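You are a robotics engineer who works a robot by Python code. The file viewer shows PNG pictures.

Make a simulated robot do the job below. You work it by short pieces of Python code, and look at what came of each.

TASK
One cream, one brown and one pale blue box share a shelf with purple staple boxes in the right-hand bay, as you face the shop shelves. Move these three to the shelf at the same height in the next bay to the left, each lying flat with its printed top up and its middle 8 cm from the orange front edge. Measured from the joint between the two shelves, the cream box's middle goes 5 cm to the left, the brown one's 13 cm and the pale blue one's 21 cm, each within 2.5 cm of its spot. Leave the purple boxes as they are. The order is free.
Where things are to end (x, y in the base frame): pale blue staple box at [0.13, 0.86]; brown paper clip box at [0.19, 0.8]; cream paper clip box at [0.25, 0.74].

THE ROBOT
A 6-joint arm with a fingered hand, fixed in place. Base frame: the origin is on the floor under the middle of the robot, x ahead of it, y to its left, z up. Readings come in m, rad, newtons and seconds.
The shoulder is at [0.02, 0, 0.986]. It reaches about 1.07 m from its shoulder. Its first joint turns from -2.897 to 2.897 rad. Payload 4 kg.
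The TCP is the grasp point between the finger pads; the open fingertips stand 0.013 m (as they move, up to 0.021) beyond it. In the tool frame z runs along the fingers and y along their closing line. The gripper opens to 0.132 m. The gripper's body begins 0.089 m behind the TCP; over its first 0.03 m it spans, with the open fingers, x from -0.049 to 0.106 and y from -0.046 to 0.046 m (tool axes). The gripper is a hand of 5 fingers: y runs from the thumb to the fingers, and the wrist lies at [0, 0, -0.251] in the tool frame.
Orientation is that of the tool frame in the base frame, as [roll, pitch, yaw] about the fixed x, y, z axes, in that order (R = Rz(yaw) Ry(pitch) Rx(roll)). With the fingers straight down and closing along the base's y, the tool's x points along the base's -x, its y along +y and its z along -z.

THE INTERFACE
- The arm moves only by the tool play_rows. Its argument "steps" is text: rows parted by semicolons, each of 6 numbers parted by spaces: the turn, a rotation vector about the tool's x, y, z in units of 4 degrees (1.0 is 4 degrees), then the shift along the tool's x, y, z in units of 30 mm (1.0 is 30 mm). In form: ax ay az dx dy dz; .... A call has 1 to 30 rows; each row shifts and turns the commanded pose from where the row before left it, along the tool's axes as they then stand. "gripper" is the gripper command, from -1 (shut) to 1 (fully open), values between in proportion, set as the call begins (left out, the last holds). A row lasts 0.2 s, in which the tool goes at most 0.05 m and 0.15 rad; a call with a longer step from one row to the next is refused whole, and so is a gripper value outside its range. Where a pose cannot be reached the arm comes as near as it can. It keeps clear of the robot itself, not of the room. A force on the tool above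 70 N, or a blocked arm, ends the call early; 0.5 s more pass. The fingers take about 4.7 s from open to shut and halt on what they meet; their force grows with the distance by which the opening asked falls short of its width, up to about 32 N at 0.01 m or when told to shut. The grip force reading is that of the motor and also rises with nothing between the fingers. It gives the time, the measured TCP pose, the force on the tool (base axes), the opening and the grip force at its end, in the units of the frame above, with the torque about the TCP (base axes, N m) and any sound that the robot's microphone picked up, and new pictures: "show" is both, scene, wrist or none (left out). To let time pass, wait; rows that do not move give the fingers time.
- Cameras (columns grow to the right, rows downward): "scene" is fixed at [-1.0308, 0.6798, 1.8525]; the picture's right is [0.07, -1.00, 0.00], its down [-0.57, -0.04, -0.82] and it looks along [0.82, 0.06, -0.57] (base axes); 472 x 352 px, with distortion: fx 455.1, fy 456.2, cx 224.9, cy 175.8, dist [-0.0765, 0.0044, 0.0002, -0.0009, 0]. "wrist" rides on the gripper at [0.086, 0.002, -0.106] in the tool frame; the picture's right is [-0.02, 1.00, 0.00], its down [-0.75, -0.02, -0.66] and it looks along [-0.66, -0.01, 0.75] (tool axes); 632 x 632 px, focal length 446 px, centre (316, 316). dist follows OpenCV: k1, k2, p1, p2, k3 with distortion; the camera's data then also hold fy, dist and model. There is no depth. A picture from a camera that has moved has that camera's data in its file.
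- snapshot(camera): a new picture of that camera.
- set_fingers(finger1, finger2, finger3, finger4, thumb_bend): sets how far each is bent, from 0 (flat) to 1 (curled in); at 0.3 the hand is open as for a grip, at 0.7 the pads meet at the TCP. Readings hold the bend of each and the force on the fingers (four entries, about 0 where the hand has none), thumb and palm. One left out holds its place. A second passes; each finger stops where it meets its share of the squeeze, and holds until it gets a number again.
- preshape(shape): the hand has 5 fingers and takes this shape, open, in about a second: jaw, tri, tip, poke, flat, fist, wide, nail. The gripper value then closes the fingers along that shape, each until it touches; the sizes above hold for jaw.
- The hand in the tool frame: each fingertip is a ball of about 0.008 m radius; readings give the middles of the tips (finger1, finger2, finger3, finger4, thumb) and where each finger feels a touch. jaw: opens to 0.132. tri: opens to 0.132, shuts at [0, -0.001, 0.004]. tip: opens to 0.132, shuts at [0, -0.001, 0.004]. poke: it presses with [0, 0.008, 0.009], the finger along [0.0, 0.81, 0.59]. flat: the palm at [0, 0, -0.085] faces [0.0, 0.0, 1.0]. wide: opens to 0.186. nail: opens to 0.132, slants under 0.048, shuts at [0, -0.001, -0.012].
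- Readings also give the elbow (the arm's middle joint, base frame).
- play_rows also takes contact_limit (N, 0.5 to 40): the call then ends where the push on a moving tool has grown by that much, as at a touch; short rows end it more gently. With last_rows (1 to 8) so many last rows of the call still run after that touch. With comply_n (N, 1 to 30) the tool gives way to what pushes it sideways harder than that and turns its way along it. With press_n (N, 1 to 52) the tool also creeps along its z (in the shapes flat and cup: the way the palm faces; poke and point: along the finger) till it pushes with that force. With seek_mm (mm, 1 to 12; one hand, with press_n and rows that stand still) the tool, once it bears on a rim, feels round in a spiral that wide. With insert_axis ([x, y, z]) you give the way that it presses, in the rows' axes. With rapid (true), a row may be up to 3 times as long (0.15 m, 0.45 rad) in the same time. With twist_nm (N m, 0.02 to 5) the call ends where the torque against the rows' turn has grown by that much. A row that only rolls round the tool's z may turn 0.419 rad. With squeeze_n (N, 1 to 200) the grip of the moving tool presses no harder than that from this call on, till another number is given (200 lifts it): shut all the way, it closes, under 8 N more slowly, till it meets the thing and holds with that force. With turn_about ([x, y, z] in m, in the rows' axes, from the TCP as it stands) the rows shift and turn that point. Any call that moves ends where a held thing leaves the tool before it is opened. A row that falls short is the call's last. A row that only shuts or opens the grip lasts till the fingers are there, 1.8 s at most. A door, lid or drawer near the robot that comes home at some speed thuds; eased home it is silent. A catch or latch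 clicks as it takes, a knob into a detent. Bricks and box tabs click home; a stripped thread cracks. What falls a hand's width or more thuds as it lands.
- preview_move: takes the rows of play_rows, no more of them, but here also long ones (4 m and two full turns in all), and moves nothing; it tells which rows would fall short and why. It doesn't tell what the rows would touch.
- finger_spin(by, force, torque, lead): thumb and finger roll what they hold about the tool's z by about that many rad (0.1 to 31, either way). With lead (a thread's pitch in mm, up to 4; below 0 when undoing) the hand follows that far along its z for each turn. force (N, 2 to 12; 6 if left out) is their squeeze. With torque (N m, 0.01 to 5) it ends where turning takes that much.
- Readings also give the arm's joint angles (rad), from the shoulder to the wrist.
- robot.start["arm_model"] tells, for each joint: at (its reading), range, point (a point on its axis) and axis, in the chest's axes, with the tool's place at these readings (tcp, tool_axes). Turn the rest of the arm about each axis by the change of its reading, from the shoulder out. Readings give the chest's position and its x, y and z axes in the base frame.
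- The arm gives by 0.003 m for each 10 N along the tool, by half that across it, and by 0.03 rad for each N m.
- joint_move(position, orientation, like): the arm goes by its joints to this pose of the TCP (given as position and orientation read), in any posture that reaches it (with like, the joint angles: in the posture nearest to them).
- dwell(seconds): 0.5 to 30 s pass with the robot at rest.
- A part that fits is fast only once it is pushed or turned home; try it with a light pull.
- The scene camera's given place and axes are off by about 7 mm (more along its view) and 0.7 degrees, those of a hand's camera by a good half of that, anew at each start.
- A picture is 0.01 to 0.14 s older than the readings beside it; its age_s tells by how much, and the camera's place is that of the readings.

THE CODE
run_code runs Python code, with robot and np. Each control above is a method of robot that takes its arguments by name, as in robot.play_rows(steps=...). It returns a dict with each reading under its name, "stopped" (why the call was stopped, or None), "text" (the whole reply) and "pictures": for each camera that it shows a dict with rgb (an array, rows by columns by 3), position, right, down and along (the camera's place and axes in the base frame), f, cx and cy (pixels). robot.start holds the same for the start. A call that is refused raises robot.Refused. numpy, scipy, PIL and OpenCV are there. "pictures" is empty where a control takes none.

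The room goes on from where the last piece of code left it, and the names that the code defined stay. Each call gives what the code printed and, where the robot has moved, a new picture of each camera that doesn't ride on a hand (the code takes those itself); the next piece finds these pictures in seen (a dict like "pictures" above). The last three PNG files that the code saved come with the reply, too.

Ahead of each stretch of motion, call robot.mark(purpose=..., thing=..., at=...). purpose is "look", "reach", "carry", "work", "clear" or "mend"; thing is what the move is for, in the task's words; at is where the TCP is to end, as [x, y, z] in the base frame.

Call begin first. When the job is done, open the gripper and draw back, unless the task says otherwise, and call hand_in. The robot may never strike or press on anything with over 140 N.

Request:
begin()

```text
The code runs in /workdir/runs/start0.
clock: 0.0
position: [0.3873, 0.2517, 1.2345]
orientation: [-3.139, 0.0, -3.141]
wrist_force: [-0.3, -0.2, 0.2]
moment: [0.03, 0.01, -0.01]
finger_gap: 0.132
finger_force: 0.0
shape: jaw
bend: [0.3, 0.3, 0.3, 0.3, 0.3]
finger forces: [0.1, 0.0, 0.0, 0.0, 0.1, 0.1]
fingertips: [[0.0344, 0.0738, 0.0049], [0.0124, 0.0742, 0.0049], [-0.0122, 0.0739, 0.0049], [-0.0345, 0.074, 0.0047], [-0.0002, -0.0763, 0.0028]]
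joint angles: [-0.595, 0.112, 0.0, 1.422, -0.033, 1.607, -0.944]
elbow: [0.0978, 0.0512, 1.4306]
chest position: [-0.0011, 0.0007, 0.9855]
chest axes: [[1.0, 0.0004, 0.0], [-0.0004, 1.0, 0.0], [0.0, 0.0, 1.0]]
at 0 s; pictures: scene
```

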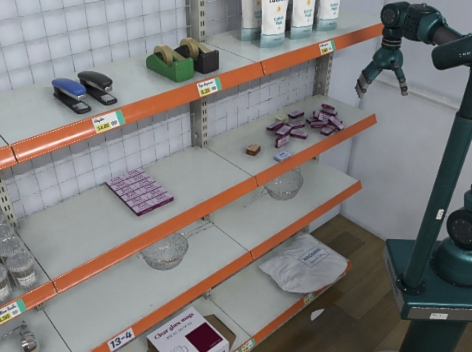

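```python
import numpy as np, cv2
from PIL import Image
s=robot.start
print({k:v for k,v in s.items() if k not in('pictures','text')})
for k,p in s['pictures'].items():
    print(k,{a:b for a,b in p.items() if a!='rgb'})
r=robot.snapshot(camera='wrist')
w=r['pictures']['wrist']
print({a:b for a,b in w.items() if a!='rgb'})
Image.fromarray(w['rgb']).save('w0.png')
ims=[robot.snapshot(camera='scene')['pictures']['scene']['rgb'].astype(float) for i in range(8)]
sc=np.mean(ims,0).astype(np.uint8)
S=s['pictures']['scene']
Image.fromarray(sc).resize((472*3,352*3),Image.BICUBIC).save('s0.png')
Image.fromarray(sc[85:185,230:390]).resize((160*8,100*8),Image.BICUBIC).save('s0z.png')
```

```text
{'stopped': None, 'clock': 0.0, 'position': [0.3873, 0.2517, 1.2345], 'orientation': [-3.139, 0.0, -3.141], 'wrist_force': [-0.3, -0.2, 0.2], 'moment': [0.03, 0.01, -0.01], 'finger_gap': 0.132, 'finger_force': 0.0, 'shape': 'jaw', 'bend': [0.3, 0.3, 0.3, 0.3, 0.3], 'finger forces': [0.1, 0.0, 0.0, 0.0, 0.1, 0.1], 'fingertips': [[0.0344, 0.0738, 0.0049], [0.0124, 0.0742, 0.0049], [-0.0122, 0.0739, 0.0049], [-0.0345, 0.074, 0.0047], [-0.0002, -0.0763, 0.0028]], 'joint angles': [-0.595, 0.112, 0.0, 1.422, -0.033, 1.607, -0.944], 'elbow': [0.0978, 0.0512, 1.4306], 'chest position': [-0.0011, 0.0007, 0.9855], 'chest axes': [[1.0, 0.0004, 0.0], [-0.0004, 1.0, 0.0], [0.0, 0.0, 1.0]], 'arm_model': {'at': [-0.59481, 0.11118, 0.0, 1.42332, -0.03229, 1.6071, -0.94422], 'range': [[-2.86234, 2.86234], [-1.46608, 2.05949], [0.0, 0.0], [0.03491, 2.56563], [-1.46608, 1.46608], [-2.00713, 2.00713], [-3.00197, 3.00197]], 'point': [[0.02, 0.0, -0.1761], [0.02, 0.0, 0.0], [0.0325, 0.0085, 0.1356], [0.095, 0.0507, 0.4474], [0.3199, 0.2029, 0.4977], [0.3879, 0.2522, 0.5008], [0.388, 0.2521, 0.4308]], 'axis': [[0.0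, 0.0, -1.0], [-0.5603, 0.8283, 0.0], [0.0, 0.0, 0.0], [-0.5603, 0.8283, 0.0], [0.0301, 0.0204, -0.9993], [-0.5868, 0.8097, -0.0012], [0.0007, -0.0009, -1.0]], 'slides': [False, False, False, False, False, False, False], 'tcp': [0.3881, 0.252, 0.2494], 'tool_axes': [[-1.0, -0.0004, -0.0007], [-0.0004, 1.0, -0.0009], [0.0007, -0.0009, -1.0]]}}
scene {'position': array([-1.0308,  0.6798,  1.8525]), 'right': array([ 0.0741, -0.9973,  0.    ]), 'down': array([-0.5694, -0.0423, -0.821 ]), 'along': array([ 0.8187,  0.0608, -0.5709]), 'f': 455.1, 'cx': 224.9, 'cy': 175.8, 'fy': 456.2, 'dist': array([-0.0765,  0.0044,  0.0002, -0.0009,  0.    ]), 'model': 'radial', 'age_s': 0.043}
wrist {'position': array([0.3032, 0.2537, 1.3407]), 'right': array([ 1.950e-02,  9.998e-01, -3.000e-04]), 'down': array([ 0.7522, -0.0145,  0.6588]), 'along': array([ 0.6588, -0.013 , -0.7523]), 'f': 446.0, 'cx': 316.0, 'cy': 316.0, 'age_s': 0.014}
{'position': array([0.3032, 0.2537, 1.3407]), 'right': array([ 1.950e-02,  9.998e-01, -3.000e-04]), 'down': array([ 0.7522, -0.0145,  0.6588]), 'along': array([ 0.6588, -0.013 , -0.7523]), 'f': 446.0, 'cx': 316.0, 'cy': 316.0, 'age_s': 0.014}
at 0 s; pictures: w0.png, s0.png, s0z.png
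```

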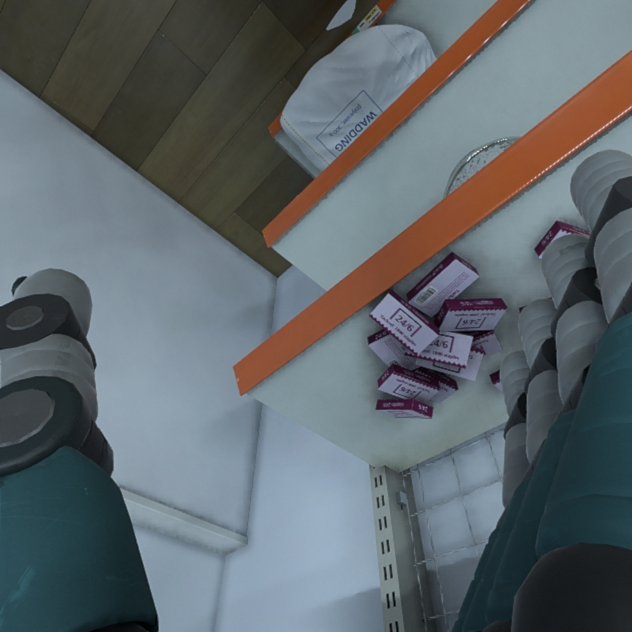

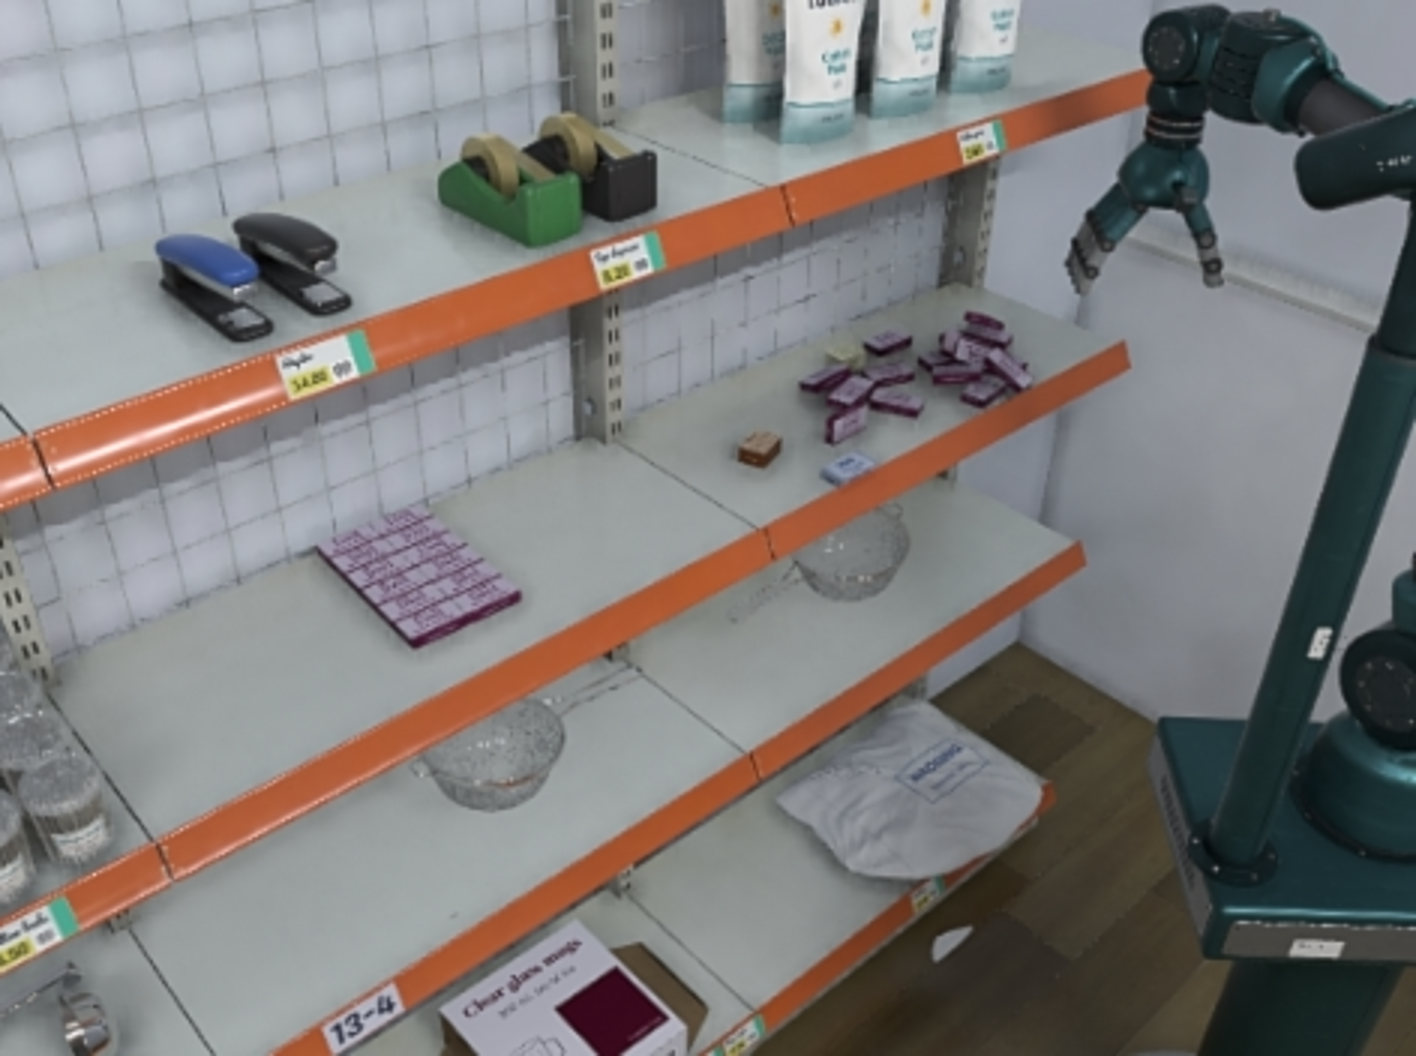

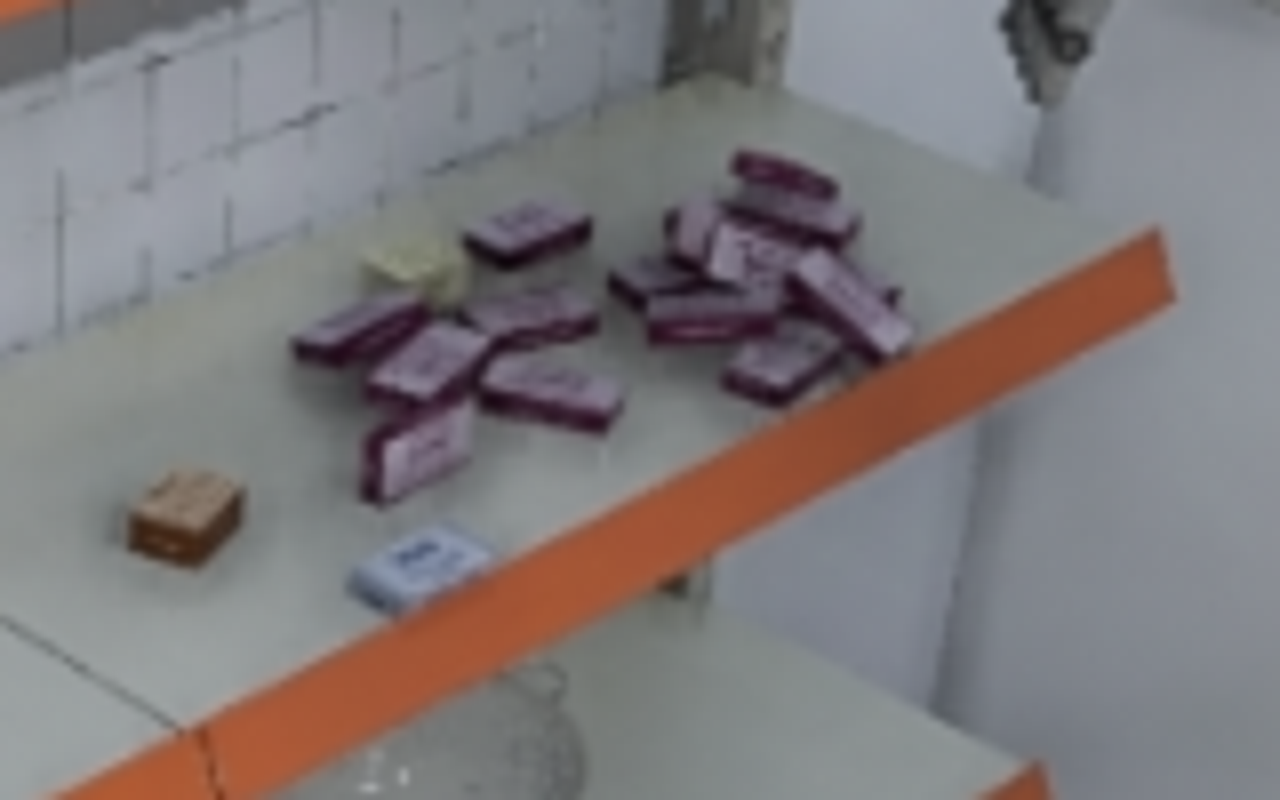

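```python
from scipy.spatial.transform import Rotation as Rot
def ray(c,u,v):
    if 'dist' in c:
        K=np.array([[c['f'],0,c['cx']],[0,c['fy'],c['cy']],[0,0,1]])
        x,y=cv2.undistortPoints(np.array([[[u,v]]],float),K,np.array(c['dist']))[0,0]
    else: x,y=(u-c['cx'])/c['f'],(v-c['cy'])/c['f']
    d=x*c['right']+y*c['down']+c['along']
    return np.array(c['position']),d/np.linalg.norm(d)
def proj(c,P):
    P=np.atleast_2d(P)-c['position']
    X=np.stack([P@c['right'],P@c['down'],P@c['along']],1)
    K=np.array([[c['f'],0,c['cx']],[0,c.get('fy',c['f']),c['cy']],[0,0,1]])
    return cv2.projectPoints(X,np.zeros(3),np.zeros(3),K,np.array(c.get('dist',np.zeros(5)),float))[0][:,0]
def onz(c,u,v,z):
    o,d=ray(c,u,v); return o+d*(z-o[2])/d[2]
def tri(obs):
    A=np.zeros((3,3));b=np.zeros(3);R=[]
    for c,u,v in obs:
        o,d=ray(c,u,v);M=np.eye(3)-np.outer(d,d);A+=M;b+=M@o;R.append((o,M))
    p=np.linalg.solve(A,b)
    return p,[round(float(np.linalg.norm(M@(p-o))),4) for o,M in R]
np.set_printoptions(precision=4,suppress=True)
W0=w
s3=lambda u,v:((u+.5)/3-.5,(v+.5)/3-.5)
s8=lambda u,v:(230+(u+.5)/8-.5,85+(v+.5)/8-.5)
print('strip top',tri([(S,*s8(1160,226)),(W0,241,395)]))
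print('strip bot',tri([(S,*s8(1176,298)),(W0,234,367)]))
print('lower strip top',tri([(S,*s3(1081,541)),(W0,268,247)]))
print('lower strip bot',tri([(S,*s3(1086,565)),(W0,262,231)]))
print('shelf back corner',tri([(S,*s8(780,88)),(W0,370,465)]))
Image.fromarray(W0['rgb'][200:500,220:620]).resize((1200,900),Image.BICUBIC).save('w0z.png')
```

```text
strip top (array([0.7982, 0.1466, 0.9454]), [0.0081, 0.0081])
strip bot (array([0.7714, 0.1371, 0.9162]), [0.0085, 0.0085])
lower strip top (array([0.7739, 0.1582, 0.6009]), [0.0075, 0.0075])
lower strip bot (array([0.7594, 0.1456, 0.5648]), [0.0084, 0.0084])
shelf back corner (array([1.0246, 0.3351, 0.9191]), [0.0007, 0.0007])
at 0 s; pictures: w0z.png
```

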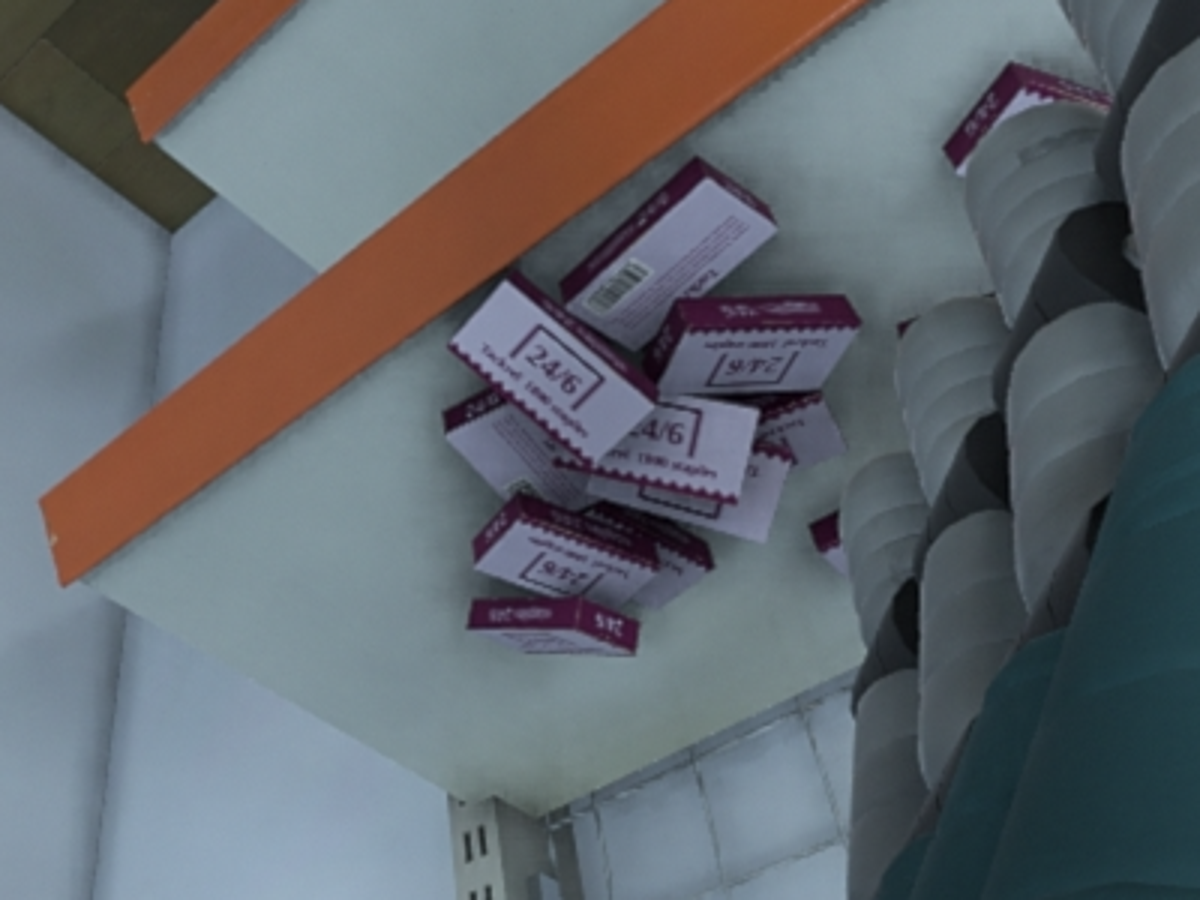

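```python
for z in (0.93,0.945):
    print('z',z)
    for n,uv in dict(rightend=s8(1160,226),joint=s3(765,529),joint2=s3(160,843)).items(): print(n,onz(S,*uv,z))
    print('w',onz(W0,241,395,z),onz(W0,631,113,z))
for z in (0.92,):
    for n,uv in dict(backjoint=s3(620,443),backjoint2=s3(45,690)).items(): print(n,onz(S,*uv,z))
    for n,uv,h in [('brown',s8(188,497),.025),('blue',s8(425,565),.015),('cream',s8(412,258),.025)]: print(n,onz(S,*uv,z+h))
J=onz(S,*s3(765,529),0.94)
for n,uv in dict(up_top=s3(783,187),up_bot=s3(793,224),mid_bot=s3(773,559),low_top=s3(750,754)).items():
    o,d=ray(S,*uv); 
    nrm=np.array([.707,.707,0]); t=((J-o)@nrm)/(d@nrm); 
    n2=np.array([-.707,.707,0]); t2=((J-o)@n2)/(d@n2); print(n,o+t*d,o+t2*d)
print(J)
# hand in the scene
def pose(r): return np.array(r['position']),Rot.from_euler('xyz',r['orientation']).as_matrix()
p,R=pose(s)
print((proj(S,p+np.array(s['fingertips'])@R.T)+.5)*3)
Image.fromarray(sc[0:120,330:472]).resize((142*8,120*8),Image.BICUBIC).save('s0h.png')
print((proj(S,p+np.array(s['fingertips'])@R.T)+.5-[330,0])*8)
```

```text
z 0.93
rightend [0.8348 0.1443 0.93  ]
joint [0.2987 0.6726 0.93  ]
joint2 [-0.2351  1.2037  0.93  ]
w [0.8129 0.135  0.93  ] [0.4321 0.5268 0.93  ]
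z 0.945
rightend [0.8044 0.153  0.945 ]
joint [0.2771 0.6727 0.945 ]
joint2 [-0.2481  1.1952  0.945 ]
w [0.7943 0.1393 0.945 ] [0.4274 0.5168 0.945 ]
backjoint [0.4967 0.8667 0.92  ]
backjoint2 [-0.0341  1.4098  0.92  ]
brown [0.4739 0.6828 0.945 ]
blue [0.437  0.5695 0.935 ]
cream [0.7311 0.5681 0.945 ]
up_top [0.2873 0.6696 1.3552] [0.2813 0.6697 1.3575]
up_bot [0.2993 0.6576 1.3114] [0.2698 0.6581 1.3234]
mid_bot [0.2956 0.6614 0.8891] [0.2733 0.6617 0.9052]
low_top [0.2782 0.6787 0.5832] [0.2903 0.6787 0.5715]
[0.2843 0.6726 0.94  ]
[[1095.9465  287.6804]
 [1091.9412  279.1786]
 [1088.2443  269.9413]
 [1084.6728  261.6043]
 [1226.1232  277.9774]]
[[282.5241 767.1477]
 [271.8432 744.4763]
 [261.9847 719.8434]
 [252.4608 697.6115]
 [629.6619 741.2731]]
at 0 s; pictures: s0h.png
```

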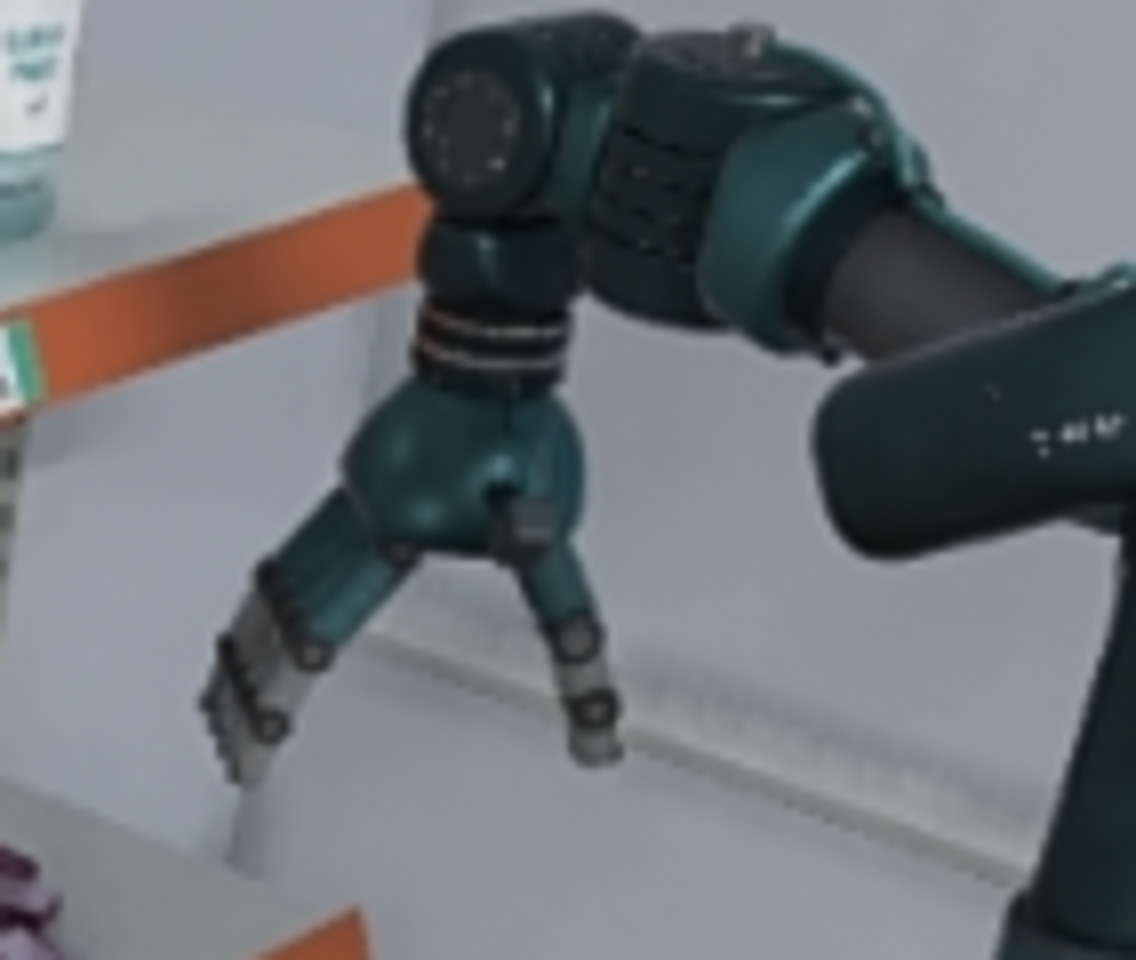

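```python
from scipy.optimize import least_squares
def adj(c,x):
    Rr=Rot.from_rotvec(x[:3]).as_matrix(); d=dict(c)
    for k in('right','down','along'): d[k]=Rr@c[k]
    d['position']=c['position']+x[3:6]; return d
h8=lambda u,v:(330+(u+.5)/8-.5,(v+.5)/8-.5)
w3=lambda u,v:(220+(u+.5)/3-.5,200+(v+.5)/3-.5)
tips=p+np.array(s['fingertips'])@R.T
known=[(tips[0],h8(247,765)),(tips[4],h8(595,745)),(p+R@[0.086,0.002,-0.106],h8(530,522))]
pairs=[(s8(1160,226),w3(63,587)),(s8(1176,298),w3(39,501)),(s3(1081,541),w3(145,143)),(s3(1086,565),w3(126,94)),(s8(780,88),w3(448,795))]
def res(x):
    Sc=adj(S,x[:6]);Wc=adj(W0,x[6:12]);o=[]
    for P,uv in known:o+=list((proj(Sc,P)[0]-uv)/0.8)
    for i,(a,b) in enumerate(pairs):
        P=x[12+3*i:15+3*i]; k=1 if i<4 else .2
        o+=list(k*(proj(Sc,P)[0]-a)/.5)+list(k*(proj(Wc,P)[0]-b)/.5)
    return np.r_[o,x[:3]/.008,x[3:6]/.006,x[6:9]/.004,x[9:12]/.003]
x0=np.r_[np.zeros(12),np.concatenate([tri([(S,*a),(W0,*b)])[0] for a,b in pairs])]
f=least_squares(res,x0);print(f.x[:12],f.x[12:].reshape(-1,3),f.fun)
Sc=adj(S,f.x[:6]);Wc=adj(W0,f.x[6:12])
for z in (0.945,0.955,0.965):
    print('z',z)
    for n,uv in dict(rightend=s8(1160,226),joint=s3(765,529),joint2=s3(160,843)).items(): print(n,onz(Sc,*uv,z))
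    print('w',onz(Wc,241,395,z),onz(Wc,631,113,z))
```

```text
[-0.002  -0.0007 -0.0071  0.0014 -0.0007 -0.0062 -0.0003  0.0007  0.001
  0.0002  0.0011 -0.0004] [[0.7929 0.1407 0.9459]
 [0.7693 0.1286 0.9136]
 [0.7713 0.1522 0.6004]
 [0.7565 0.1383 0.5638]
 [0.9792 0.3299 0.9436]] [ 1.1669 -1.6476  0.9783 -2.6071 -2.2614  4.2821 -0.1036 -0.0443 -0.0335
 -0.0138  0.9398  0.2903  0.3071  0.0944 -0.7345 -0.2273 -0.304  -0.0917
  0.1888  0.0513  0.0793  0.0212 -0.2755 -0.7163 -0.1082 -0.2316 -0.2516
 -0.0839 -0.8917  0.2376 -0.1222 -1.0348 -0.0737  0.1857  0.2496  0.069
  0.3824 -0.1388]
z 0.945
rightend [0.7947 0.1397 0.945 ]
joint [0.2714 0.6609 0.945 ]
joint2 [-0.2482  1.1833  0.945 ]
w [0.7934 0.1411 0.945 ] [0.4268 0.5176 0.945 ]
z 0.955
rightend [0.7745 0.1457 0.955 ]
joint [0.2569 0.6611 0.955 ]
joint2 [-0.2569  1.1777  0.955 ]
w [0.781  0.1439 0.955 ] [0.4237 0.5109 0.955 ]
z 0.965
rightend [0.7543 0.1517 0.965 ]
joint [0.2425 0.6613 0.965 ]
joint2 [-0.2655  1.1721  0.965 ]
w [0.7686 0.1468 0.965 ] [0.4206 0.5043 0.965 ]
at 0 s; pictures: none, as the robot has not moved
```

```python
am=s['arm_model'];C0=np.array(s['chest position']);CA=np.array(s['chest axes']).T
AT=np.array(am['at']);PT=np.array(am['point']);AX=np.array(am['axis']);RG=np.array(am['range'])
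TA=np.array(am['tool_axes']).T;ACT=[0,1,3,4,5,6]
def fk(q):
    Rr=np.eye(3);t=np.zeros(3);pts=[]
    for i in range(7):
        pts.append(Rr@PT[i]+t)
        if i==2: continue
        Ri=Rot.from_rotvec(AX[i]/np.linalg.norm(AX[i])*(q[i]-AT[i])).as_matrix()
        t=Rr@(PT[i]-Ri@PT[i])+t;Rr=Rr@Ri
    return CA@(Rr@am['tcp']+t)+C0,CA@Rr@TA,np.array(pts)@CA.T+C0
def ik(P,Rt,q0):
    def rs(x):
        q=np.zeros(7);q[ACT]=x;a,b,_=fk(q)
        return np.r_[a-P,.3*Rot.from_matrix(b.T@Rt).as_rotvec()]
    f=least_squares(rs,np.clip(np.array(q0)[ACT],RG[ACT,0]+1e-4,RG[ACT,1]-1e-4),bounds=(RG[ACT,0],RG[ACT,1]))
    q=np.zeros(7);q[ACT]=f.x;return q,np.linalg.norm(f.fun)
def ori(az,tilt,side=0):
    a,t=np.radians([az,tilt]);r=np.array([np.cos(a),np.sin(a),0]);u=np.array([0,0,1.])
    z=np.sin(t)*r-np.cos(t)*u;x=np.cos(t)*r+np.sin(t)*u
    return np.stack([x,np.cross(z,x),z],1)@Rot.from_rotvec([np.radians(side),0,0]).as_matrix()
DN=np.array([1,1,0])/2**.5;LF=np.array([-1,1,0])/2**.5;UP=np.array([0,0,1.])
def dl(P): return np.array([P@DN,P@LF,P[2]])
def clear_up(q):
    P,Rr,pts=fk(q);sp=[]
    for t in np.linspace(0,1,12):
        sp+= [(pts[1]*(1-t)+pts[3]*t,.07),(pts[3]*(1-t)+pts[4]*t,.075),(pts[4]*(1-t)+pts[5]*t,.06),(pts[5]*(1-t)+(P-.11*Rr[:,2])*t,.055)]
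    sp.append((P+Rr@[.086,0,-.106],.03))
    return min(np.hypot(max(0.615-c@DN,0),max(1.30-c[2],0))-r for c,r in sp)
def slerp(R0,R1,t): return R0@Rot.from_rotvec(t*Rot.from_matrix(R0.T@R1).as_rotvec()).as_matrix()
q0=np.array(s['joint angles'])
for z in(.945,.965):
  for n,cs in dict(blue=[(350,572),(440,527),(497,560),(402,602)],brown=[(130,512),(182,467),(246,485),(197,535)],cream=[(363,258),(415,232),(462,252),(415,283)]).items():
    Pc=np.array([onz(Sc,*s8(*c),z) for c in cs]);e=np.roll(Pc,-1,0)-Pc
    print(n,Pc.mean(0),np.linalg.norm(e,axis=1),np.degrees(np.arctan2(e[:,1],e[:,0])))
for P,az,t in [([.40,.53,1.07],45,30),([.42,.555,.945],45,30),([.45,.67,.945],45,30),([.70,.555,.945],38,35),([.13,.86,.945],45,30),([.13,.86,.945],45,35),([.13,.86,.945],60,30),([.13,.86,.99],60,30),([.13,.86,.945],80,25),([.19,.8,.945],45,30),([.25,.74,.945],45,35)]:
    q,e=ik(np.array(P),ori(az,t),[-.8,.6,0,1,0,1,1.5]);print(P,az,t,q,round(e,4),round(clear_up(q),3))
```

```text
blue [0.4142 0.5596 0.945 ] [0.061  0.0374 0.0602 0.0334] [ -45.3161 -137.2443  130.9053   44.1202]
brown [0.4651 0.6691 0.945 ] [0.0497 0.0343 0.0526 0.037 ] [ -28.7936 -115.3507  154.1764   60.0658]
cream [0.7252 0.5526 0.945 ] [0.0437 0.0326 0.046  0.0377] [ -41.5382 -131.5103  144.7413   45.3318]
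blue [0.3822 0.5623 0.965 ] [0.0597 0.0366 0.0589 0.0327] [ -45.3161 -137.2443  130.9053   44.1202]
brown [0.4319 0.6694 0.965 ] [0.0486 0.0336 0.0514 0.0362] [ -28.7936 -115.3507  154.1764   60.0658]
cream [0.6863 0.5554 0.965 ] [0.0427 0.0319 0.045  0.0369] [ -41.5382 -131.5103  144.7413   45.3318]
[0.4, 0.53, 1.07] 45 30 [-1.0062  0.3363  0.      1.67    0.1352  0.618   1.6844] 0.0 0.023
[0.42, 0.555, 0.945] 45 30 [-0.9966  0.5191  0.      1.7475  0.1125  0.3591  1.7149] 0.0 0.068
[0.45, 0.67, 0.945] 45 30 [-1.0579  0.7486  0.      1.302   0.1617  0.5777  1.7196] 0.0 0.027
[0.7, 0.555, 0.945] 38 35 [-0.6889  0.9104  0.      1.0024  0.0185  0.6181  1.5813] 0.0 0.034
[0.13, 0.86, 0.945] 45 30 [-1.6202  1.1674  0.      0.4196  0.8068  1.0335  1.6012] 0.002 0.084
[0.13, 0.86, 0.945] 45 35 [-1.6285  1.0555  0.      0.7034  0.682   0.8233  1.7775] 0.0 0.1
[0.13, 0.86, 0.945] 60 30 [-1.5461  0.9793  0.      0.8274  0.3638  0.8323  1.7376] 0.0 0.082
[0.13, 0.86, 0.99] 60 30 [-1.5527  0.9758  0.      0.7081  0.4273  0.9461  1.6642] 0.0 0.039
[0.13, 0.86, 0.945] 80 25 [-1.4529  0.9887  0.      0.7755  0.0411  0.9413  1.5892] 0.0 0.056
[0.19, 0.8, 0.945] 45 30 [-1.5084  0.8716  0.      1.0585  0.4678  0.7463  1.8931] 0.0 0.083
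[0.25, 0.74, 0.945] 45 35 [-1.4201  0.719   0.      1.4058  0.3919  0.471   1.9284] 0.0 0.095
at 0 s; pictures: none, as the robot has not moved
```

```python
cur=s
def rows_of(poses,start):
    P,Rr=start;out=[]
    for P2,R2 in poses:
        rv=Rot.from_matrix(Rr.T@R2).as_rotvec();d=Rr.T@(P2-P)
        assert np.linalg.norm(rv)<.1499 and np.linalg.norm(d)<.0499,(np.linalg.norm(rv),np.linalg.norm(d))
        out.append(' '.join('%.4f'%v for v in np.r_[np.degrees(rv)/4,d/.03]));P,Rr=P2,R2
    return '; '.join(out)
from scipy.ndimage import gaussian_filter1d
def path(wps,v=.035,wv=.13,smooth=.04,start=None,ramp=2.5):
    start=start or pose(cur);wps=[start]+[(np.array(a,float),b) for a,b in wps]
    L=[max(np.linalg.norm(b[0]-a[0])/v,Rot.from_matrix(a[1].T@b[1]).magnitude()/wv,1e-3) for a,b in zip(wps,wps[1:])]
    cs=np.r_[0,np.cumsum(L)];T=cs[-1];N=400;ss=np.linspace(0,T,N)
    V=np.array([np.r_[a,Rot.from_matrix(start[1].T@b).as_rotvec()] for a,b in wps])
    D=np.stack([np.interp(ss,cs,V[:,k]) for k in range(6)],1)
    E=np.r_[2*D[0]-D[:0:-1],D,2*D[-1]-D[-2::-1]]
    D=gaussian_filter1d(E,max(smooth*N,.1),axis=0)[N-1:2*N-1]
    for n in range(1,80):
        k=np.arange(n);sp=np.minimum(1,np.minimum(k+1,n-k)/ramp)
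        if sp.sum()>=T:break
    u=np.cumsum(sp)/sp.sum()*T
    X=np.stack([np.interp(u,ss,D[:,k]) for k in range(6)],1)
    return [(x[:3],start[1]@Rot.from_rotvec(x[3:]).as_matrix()) for x in X]
def check(ps):
    q=np.array(cur['joint angles']);cl=[];er=[];Q=[]
    for P,Rr in ps:
        q,e=ik(P,Rr,q);cl.append(clear_up(q));er.append(e);Q.append(q)
    print('rows',len(ps),'min clear',round(min(cl),3),'ikerr',round(max(er),4),'q end',q,'min q5',round(min(a[5] for a in Q),2))
def show(r):
    print({k:r.get(k) for k in('stopped','clock','position','orientation','wrist_force','finger_gap','finger_force','finger forces','fingertips','joint angles')})
def go(ps,**kw):
    global cur
    cur=robot.play_rows(steps=rows_of(ps,pose(cur)),**kw);show(cur);return cur
def wsnap(name,n=4):
    rs=[robot.snapshot(camera='wrist')['pictures']['wrist'] for i in range(n)]
    c=dict(rs[-1]);c['rgb']=np.mean([r['rgb'] for r in rs],0).astype(np.uint8)
    Image.fromarray(c['rgb']).resize((1264,1264),Image.BICUBIC).save(name+'.png');return c
PRE=np.array([.385,.52,1.075])
ps=path([(PRE,ori(45,35))],wv=.145);check(ps)
print(robot.preview_move(steps=rows_of(ps,pose(cur)))['text'])
for P,Rr in ps[::3]: print(dl(P),[dl(P+Rr@t) for t in([0,.111,0],[0,-.086,0])])
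```

```text
rows 19 min clear -0.06 ikerr 0.1296 q end [-1.1508  0.8429  0.      0.4791  1.4661  1.3836  0.4716] min q5 1.38
would fall short: row 4, 5, 6, 7, 8, 9, 10, 11, 12, 13, 14, 15, 16, 17, 18, 19 (row 4: joint 4 at its end (1 is at the shoulder); short by 0.017 m and 0.122 rad; another posture of the arm reaches the last pose)
fingertips at the last pose, as now bent (base frame): [[0.46, 0.491, 1.092], [0.447, 0.477, 1.079], [0.433, 0.463, 1.065], [0.42, 0.45, 1.052], [0.333, 0.576, 1.073]]
[ 0.4562 -0.0915  1.2308] [array([ 0.5386, -0.0172,  1.2324]), array([ 0.3923, -0.1491,  1.2297])]
[ 0.4864 -0.0607  1.2052] [array([ 0.5895, -0.0214,  1.2178]), array([ 0.4066, -0.0911,  1.1954])]
[ 0.5189 -0.0277  1.1777] [array([ 0.6279, -0.0326,  1.198 ]), array([ 0.4344, -0.0239,  1.1619])]
[0.5513 0.0053 1.1502] [array([ 0.6486, -0.0432,  1.1726]), array([0.4759, 0.0428, 1.1328])]
[0.5837 0.0383 1.1227] [array([ 0.6537, -0.0459,  1.1411]), array([0.5295, 0.1035, 1.1083])]
[0.6162 0.0713 1.0952] [array([ 0.6477, -0.0348,  1.1044]), array([0.5917, 0.1534, 1.088 ])]
[0.6399 0.0955 1.075 ] [array([ 0.6399, -0.0155,  1.075 ]), array([0.6399, 0.1815, 1.075 ])]
at 0 s; pictures: scene
```

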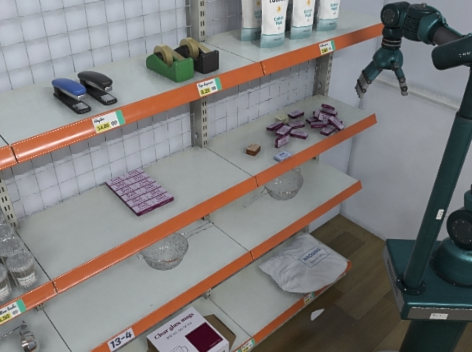

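```python
qg,e=ik(PRE,ori(45,35),[-.8,.6,0,1,0,1,1.5]);print(qg,e)
for t in np.linspace(0,1,9):
    q=q0+t*(qg-q0);P,Rr,pts=fk(q);print(dl(P),dl(pts[5]),round(clear_up(q),3),dl(P+Rr@[0,.111,0]))
```

```text
[-1.0334  0.2706  0.      1.7903  0.1597  0.4792  1.7014] 1.4043121147362447e-10
[ 0.4529 -0.0947  1.235 ] [ 0.4527 -0.0944  1.4864] 0.102 [ 0.5313 -0.0161  1.2349]
[ 0.4868 -0.0762  1.2103] [ 0.4678 -0.0738  1.461 ] 0.082 [ 0.5846 -0.0242  1.2172]
[ 0.5179 -0.0557  1.1868] [ 0.4803 -0.0517  1.4353] 0.059 [ 0.6258 -0.0349  1.2027]
[ 0.5462 -0.0335  1.1644] [ 0.49   -0.0283  1.4094] 0.043 [ 0.6537 -0.0456  1.1893]
[ 0.5715 -0.0099  1.1434] [ 0.4969 -0.0041  1.3834] 0.033 [ 0.6686 -0.0537  1.1746]
[0.5936 0.0149 1.1238] [0.5009 0.0208 1.3575] 0.029 [ 0.6719 -0.0566  1.1567]
[0.6124 0.0408 1.1059] [0.502  0.0459 1.3317] 0.033 [ 0.6662 -0.0521  1.1342]
[0.6279 0.0677 1.0895] [0.5003 0.0709 1.3061] 0.041 [ 0.6544 -0.0387  1.1067]
[0.6399 0.0955 1.075 ] [0.4957 0.0956 1.2809] 0.054 [ 0.6399 -0.0155  1.075 ]
at 0 s; pictures: none, as the robot has not moved
```

```python
robot.mark(purpose='reach',thing='pale blue staple box',at=PRE.tolist())
cur=robot.preshape(shape='tip');show(cur)
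cur=robot.joint_move(position=PRE.tolist(),orientation=Rot.from_matrix(ori(45,35)).as_euler('xyz').tolist(),like=qg.tolist());show(cur)
W1=wsnap('w1');print({a:b for a,b in W1.items() if a!='rgb'})
```

```text
{'stopped': None, 'clock': 0.9, 'position': [0.3874, 0.2516, 1.2345], 'orientation': [-3.139, 0.0, -3.141], 'wrist_force': [0.8, -0.1, -0.9], 'finger_gap': 0.1321, 'finger_force': 0.1, 'finger forces': [0.1, 0.0, 0.0, 0.1, 0.1, 0.1], 'fingertips': [[0.0348, 0.1003, -0.0097], [0.0124, 0.0742, 0.0049], [-0.0122, 0.0739, 0.0049], [-0.0359, 0.0992, -0.0101], [-0.0002, -0.0763, 0.0028]], 'joint angles': [-0.595, 0.112, 0.0, 1.422, -0.031, 1.607, -0.944]}
{'stopped': None, 'clock': 5.3, 'position': [0.3852, 0.5208, 1.0741], 'orientation': [3.139, -0.613, 0.787], 'wrist_force': [0.7, 0.5, 0.2], 'finger_gap': 0.1321, 'finger_force': 0.0, 'finger forces': [0.0, 0.0, 0.0, 0.0, 0.1, 0.0], 'fingertips': [[0.0349, 0.101, -0.0122], [0.0124, 0.0742, 0.0049], [-0.0122, 0.0739, 0.0049], [-0.0359, 0.1018, -0.0124], [-0.0002, -0.0763, 0.0028]], 'joint angles': [-1.037, 0.271, 0.0, 1.791, 0.164, 0.476, 1.702]}
{'position': array([0.3921, 0.5254, 1.2107]), 'right': array([ 0.6954, -0.7186, -0.0084]), 'down': array([-0.7141, -0.6922,  0.1042]), 'along': array([-0.0806, -0.0665, -0.9945]), 'f': 446.0, 'cx': 316.0, 'cy': 316.0, 'age_s': 0.029}
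at 5 s; pictures: scene, w1.png
```

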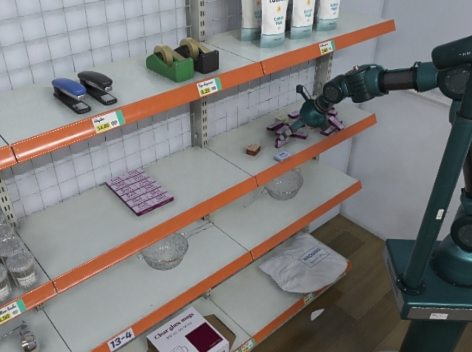

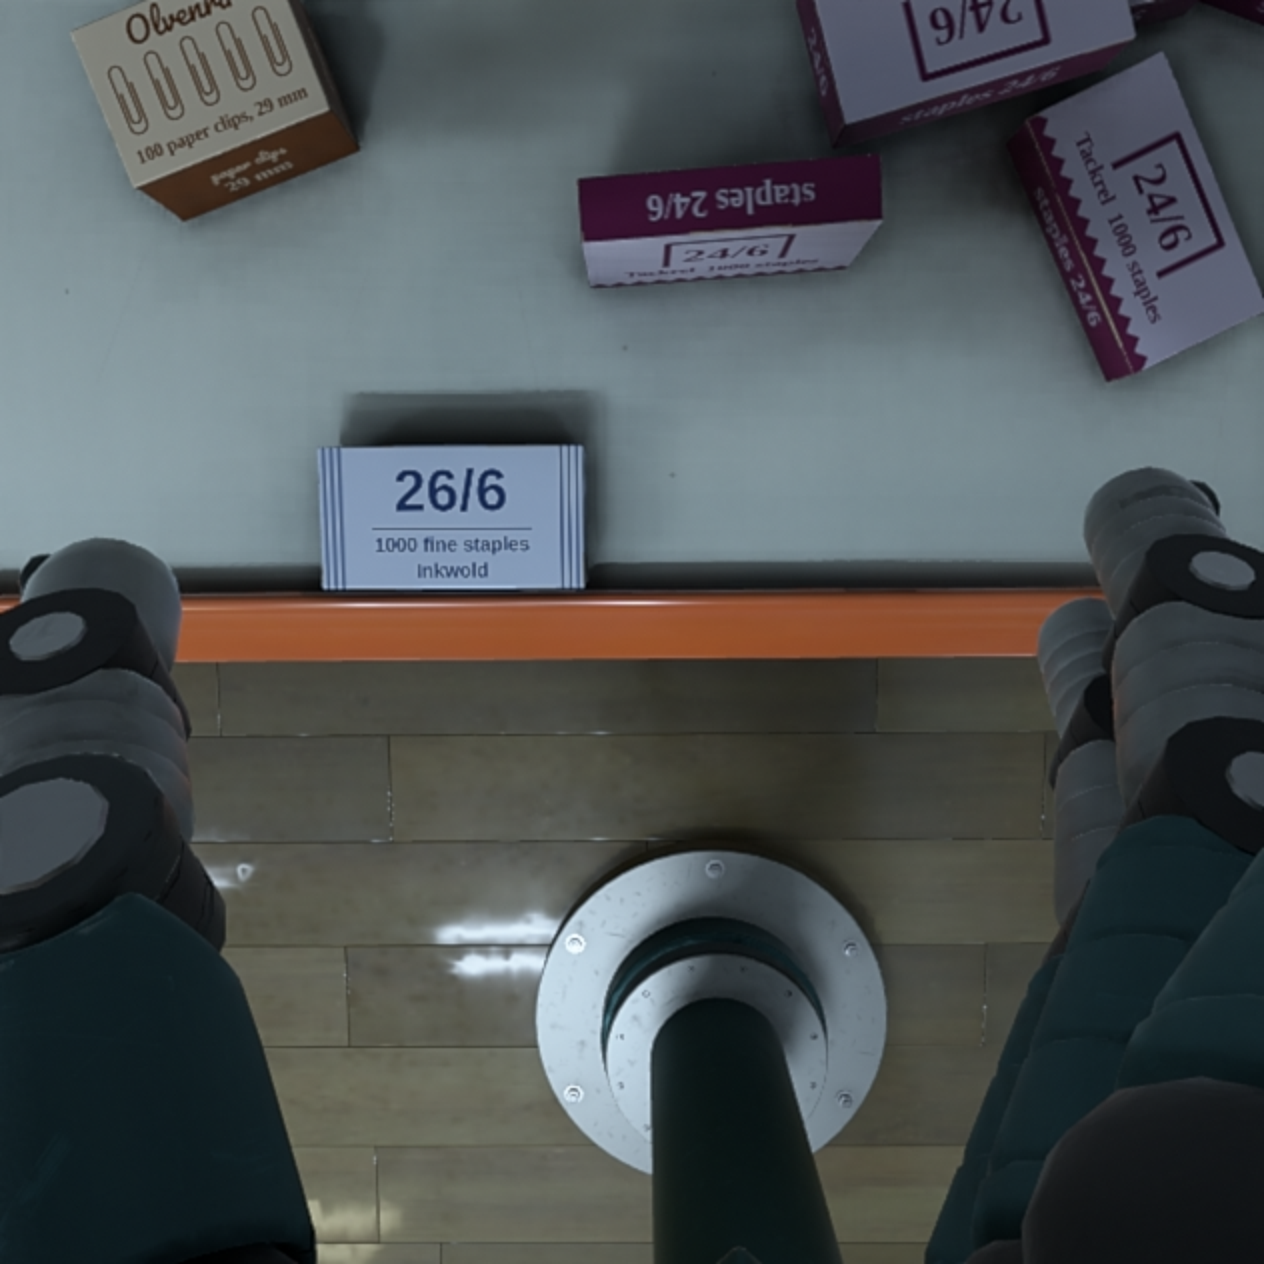

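```python
def crop(c,x0,y0,x1,y1,k,name,gain=1):
    Image.fromarray(np.clip(c['rgb'][y0:y1,x0:x1]*float(gain),0,255).astype(np.uint8)).resize(((x1-x0)*k,(y1-y0)*k),Image.BICUBIC).save(name+'.png')
w2=lambda u,v:((u+.5)/2-.5,(v+.5)/2-.5)
print(tri([(W0,*w3(1010,62)),(W1,*w2(1110,381))]),tri([(W0,*w3(1022,90)),(W1,*w2(1143,368))]))
for a,b in [((350,572),(318,448)),((440,527),(584,445)),((197,535),(136,187)),((130,512),(72,33)),((195,568),(184,219)),((378,505),(591,288)),((605,433),(1110,381))]:
    P,e=tri([(Sc,*s8(*a)),(W1,*w2(*b))]);print(dl(P),e)
crop(W1,130,180,330,340,6,'a');crop(W1,480,10,632,200,6,'b',1.5)
def ssnap(n=8):
    c=dict(S);c['rgb']=np.mean([robot.snapshot(camera='scene')['pictures']['scene']['rgb'] for i in range(n)],0).astype(np.uint8);return c
S1=ssnap();crop(S1,230,70,390,185,8,'c',1.3)
P1,R1=pose(cur);print((proj(Sc,P1+np.array(cur['fingertips']+[[.086,.002,-.106]])@R1.T)+.5-[230,70])*8)
```

```text
(array([0.5059, 0.4672, 0.9791]), [0.0025, 0.0025]) (array([0.5081, 0.4667, 0.991 ]), [0.0028, 0.0028])
[0.6716 0.1749 0.98  ] [0.0019, 0.0019]
[0.674  0.1089 0.9747] [0.0008, 0.0008]
[0.7321 0.2123 0.9873] [0.0029, 0.0029]
[0.7649 0.2232 0.9895] [0.0036, 0.0036]
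[0.7323 0.2111 0.9684] [0.0017, 0.0017]
[0.7153 0.1063 0.9665] [0.0003, 0.0003]
[ 0.6905 -0.0302  0.965 ] [0.0026, 0.0026]
[[653.6916 327.2716]
 [623.8312 405.1048]
 [654.5184 449.2766]
 [744.967  452.6212]
 [414.1606 534.7317]
 [550.3854 178.9828]]
at 5 s; pictures: a.png, b.png, c.png
```

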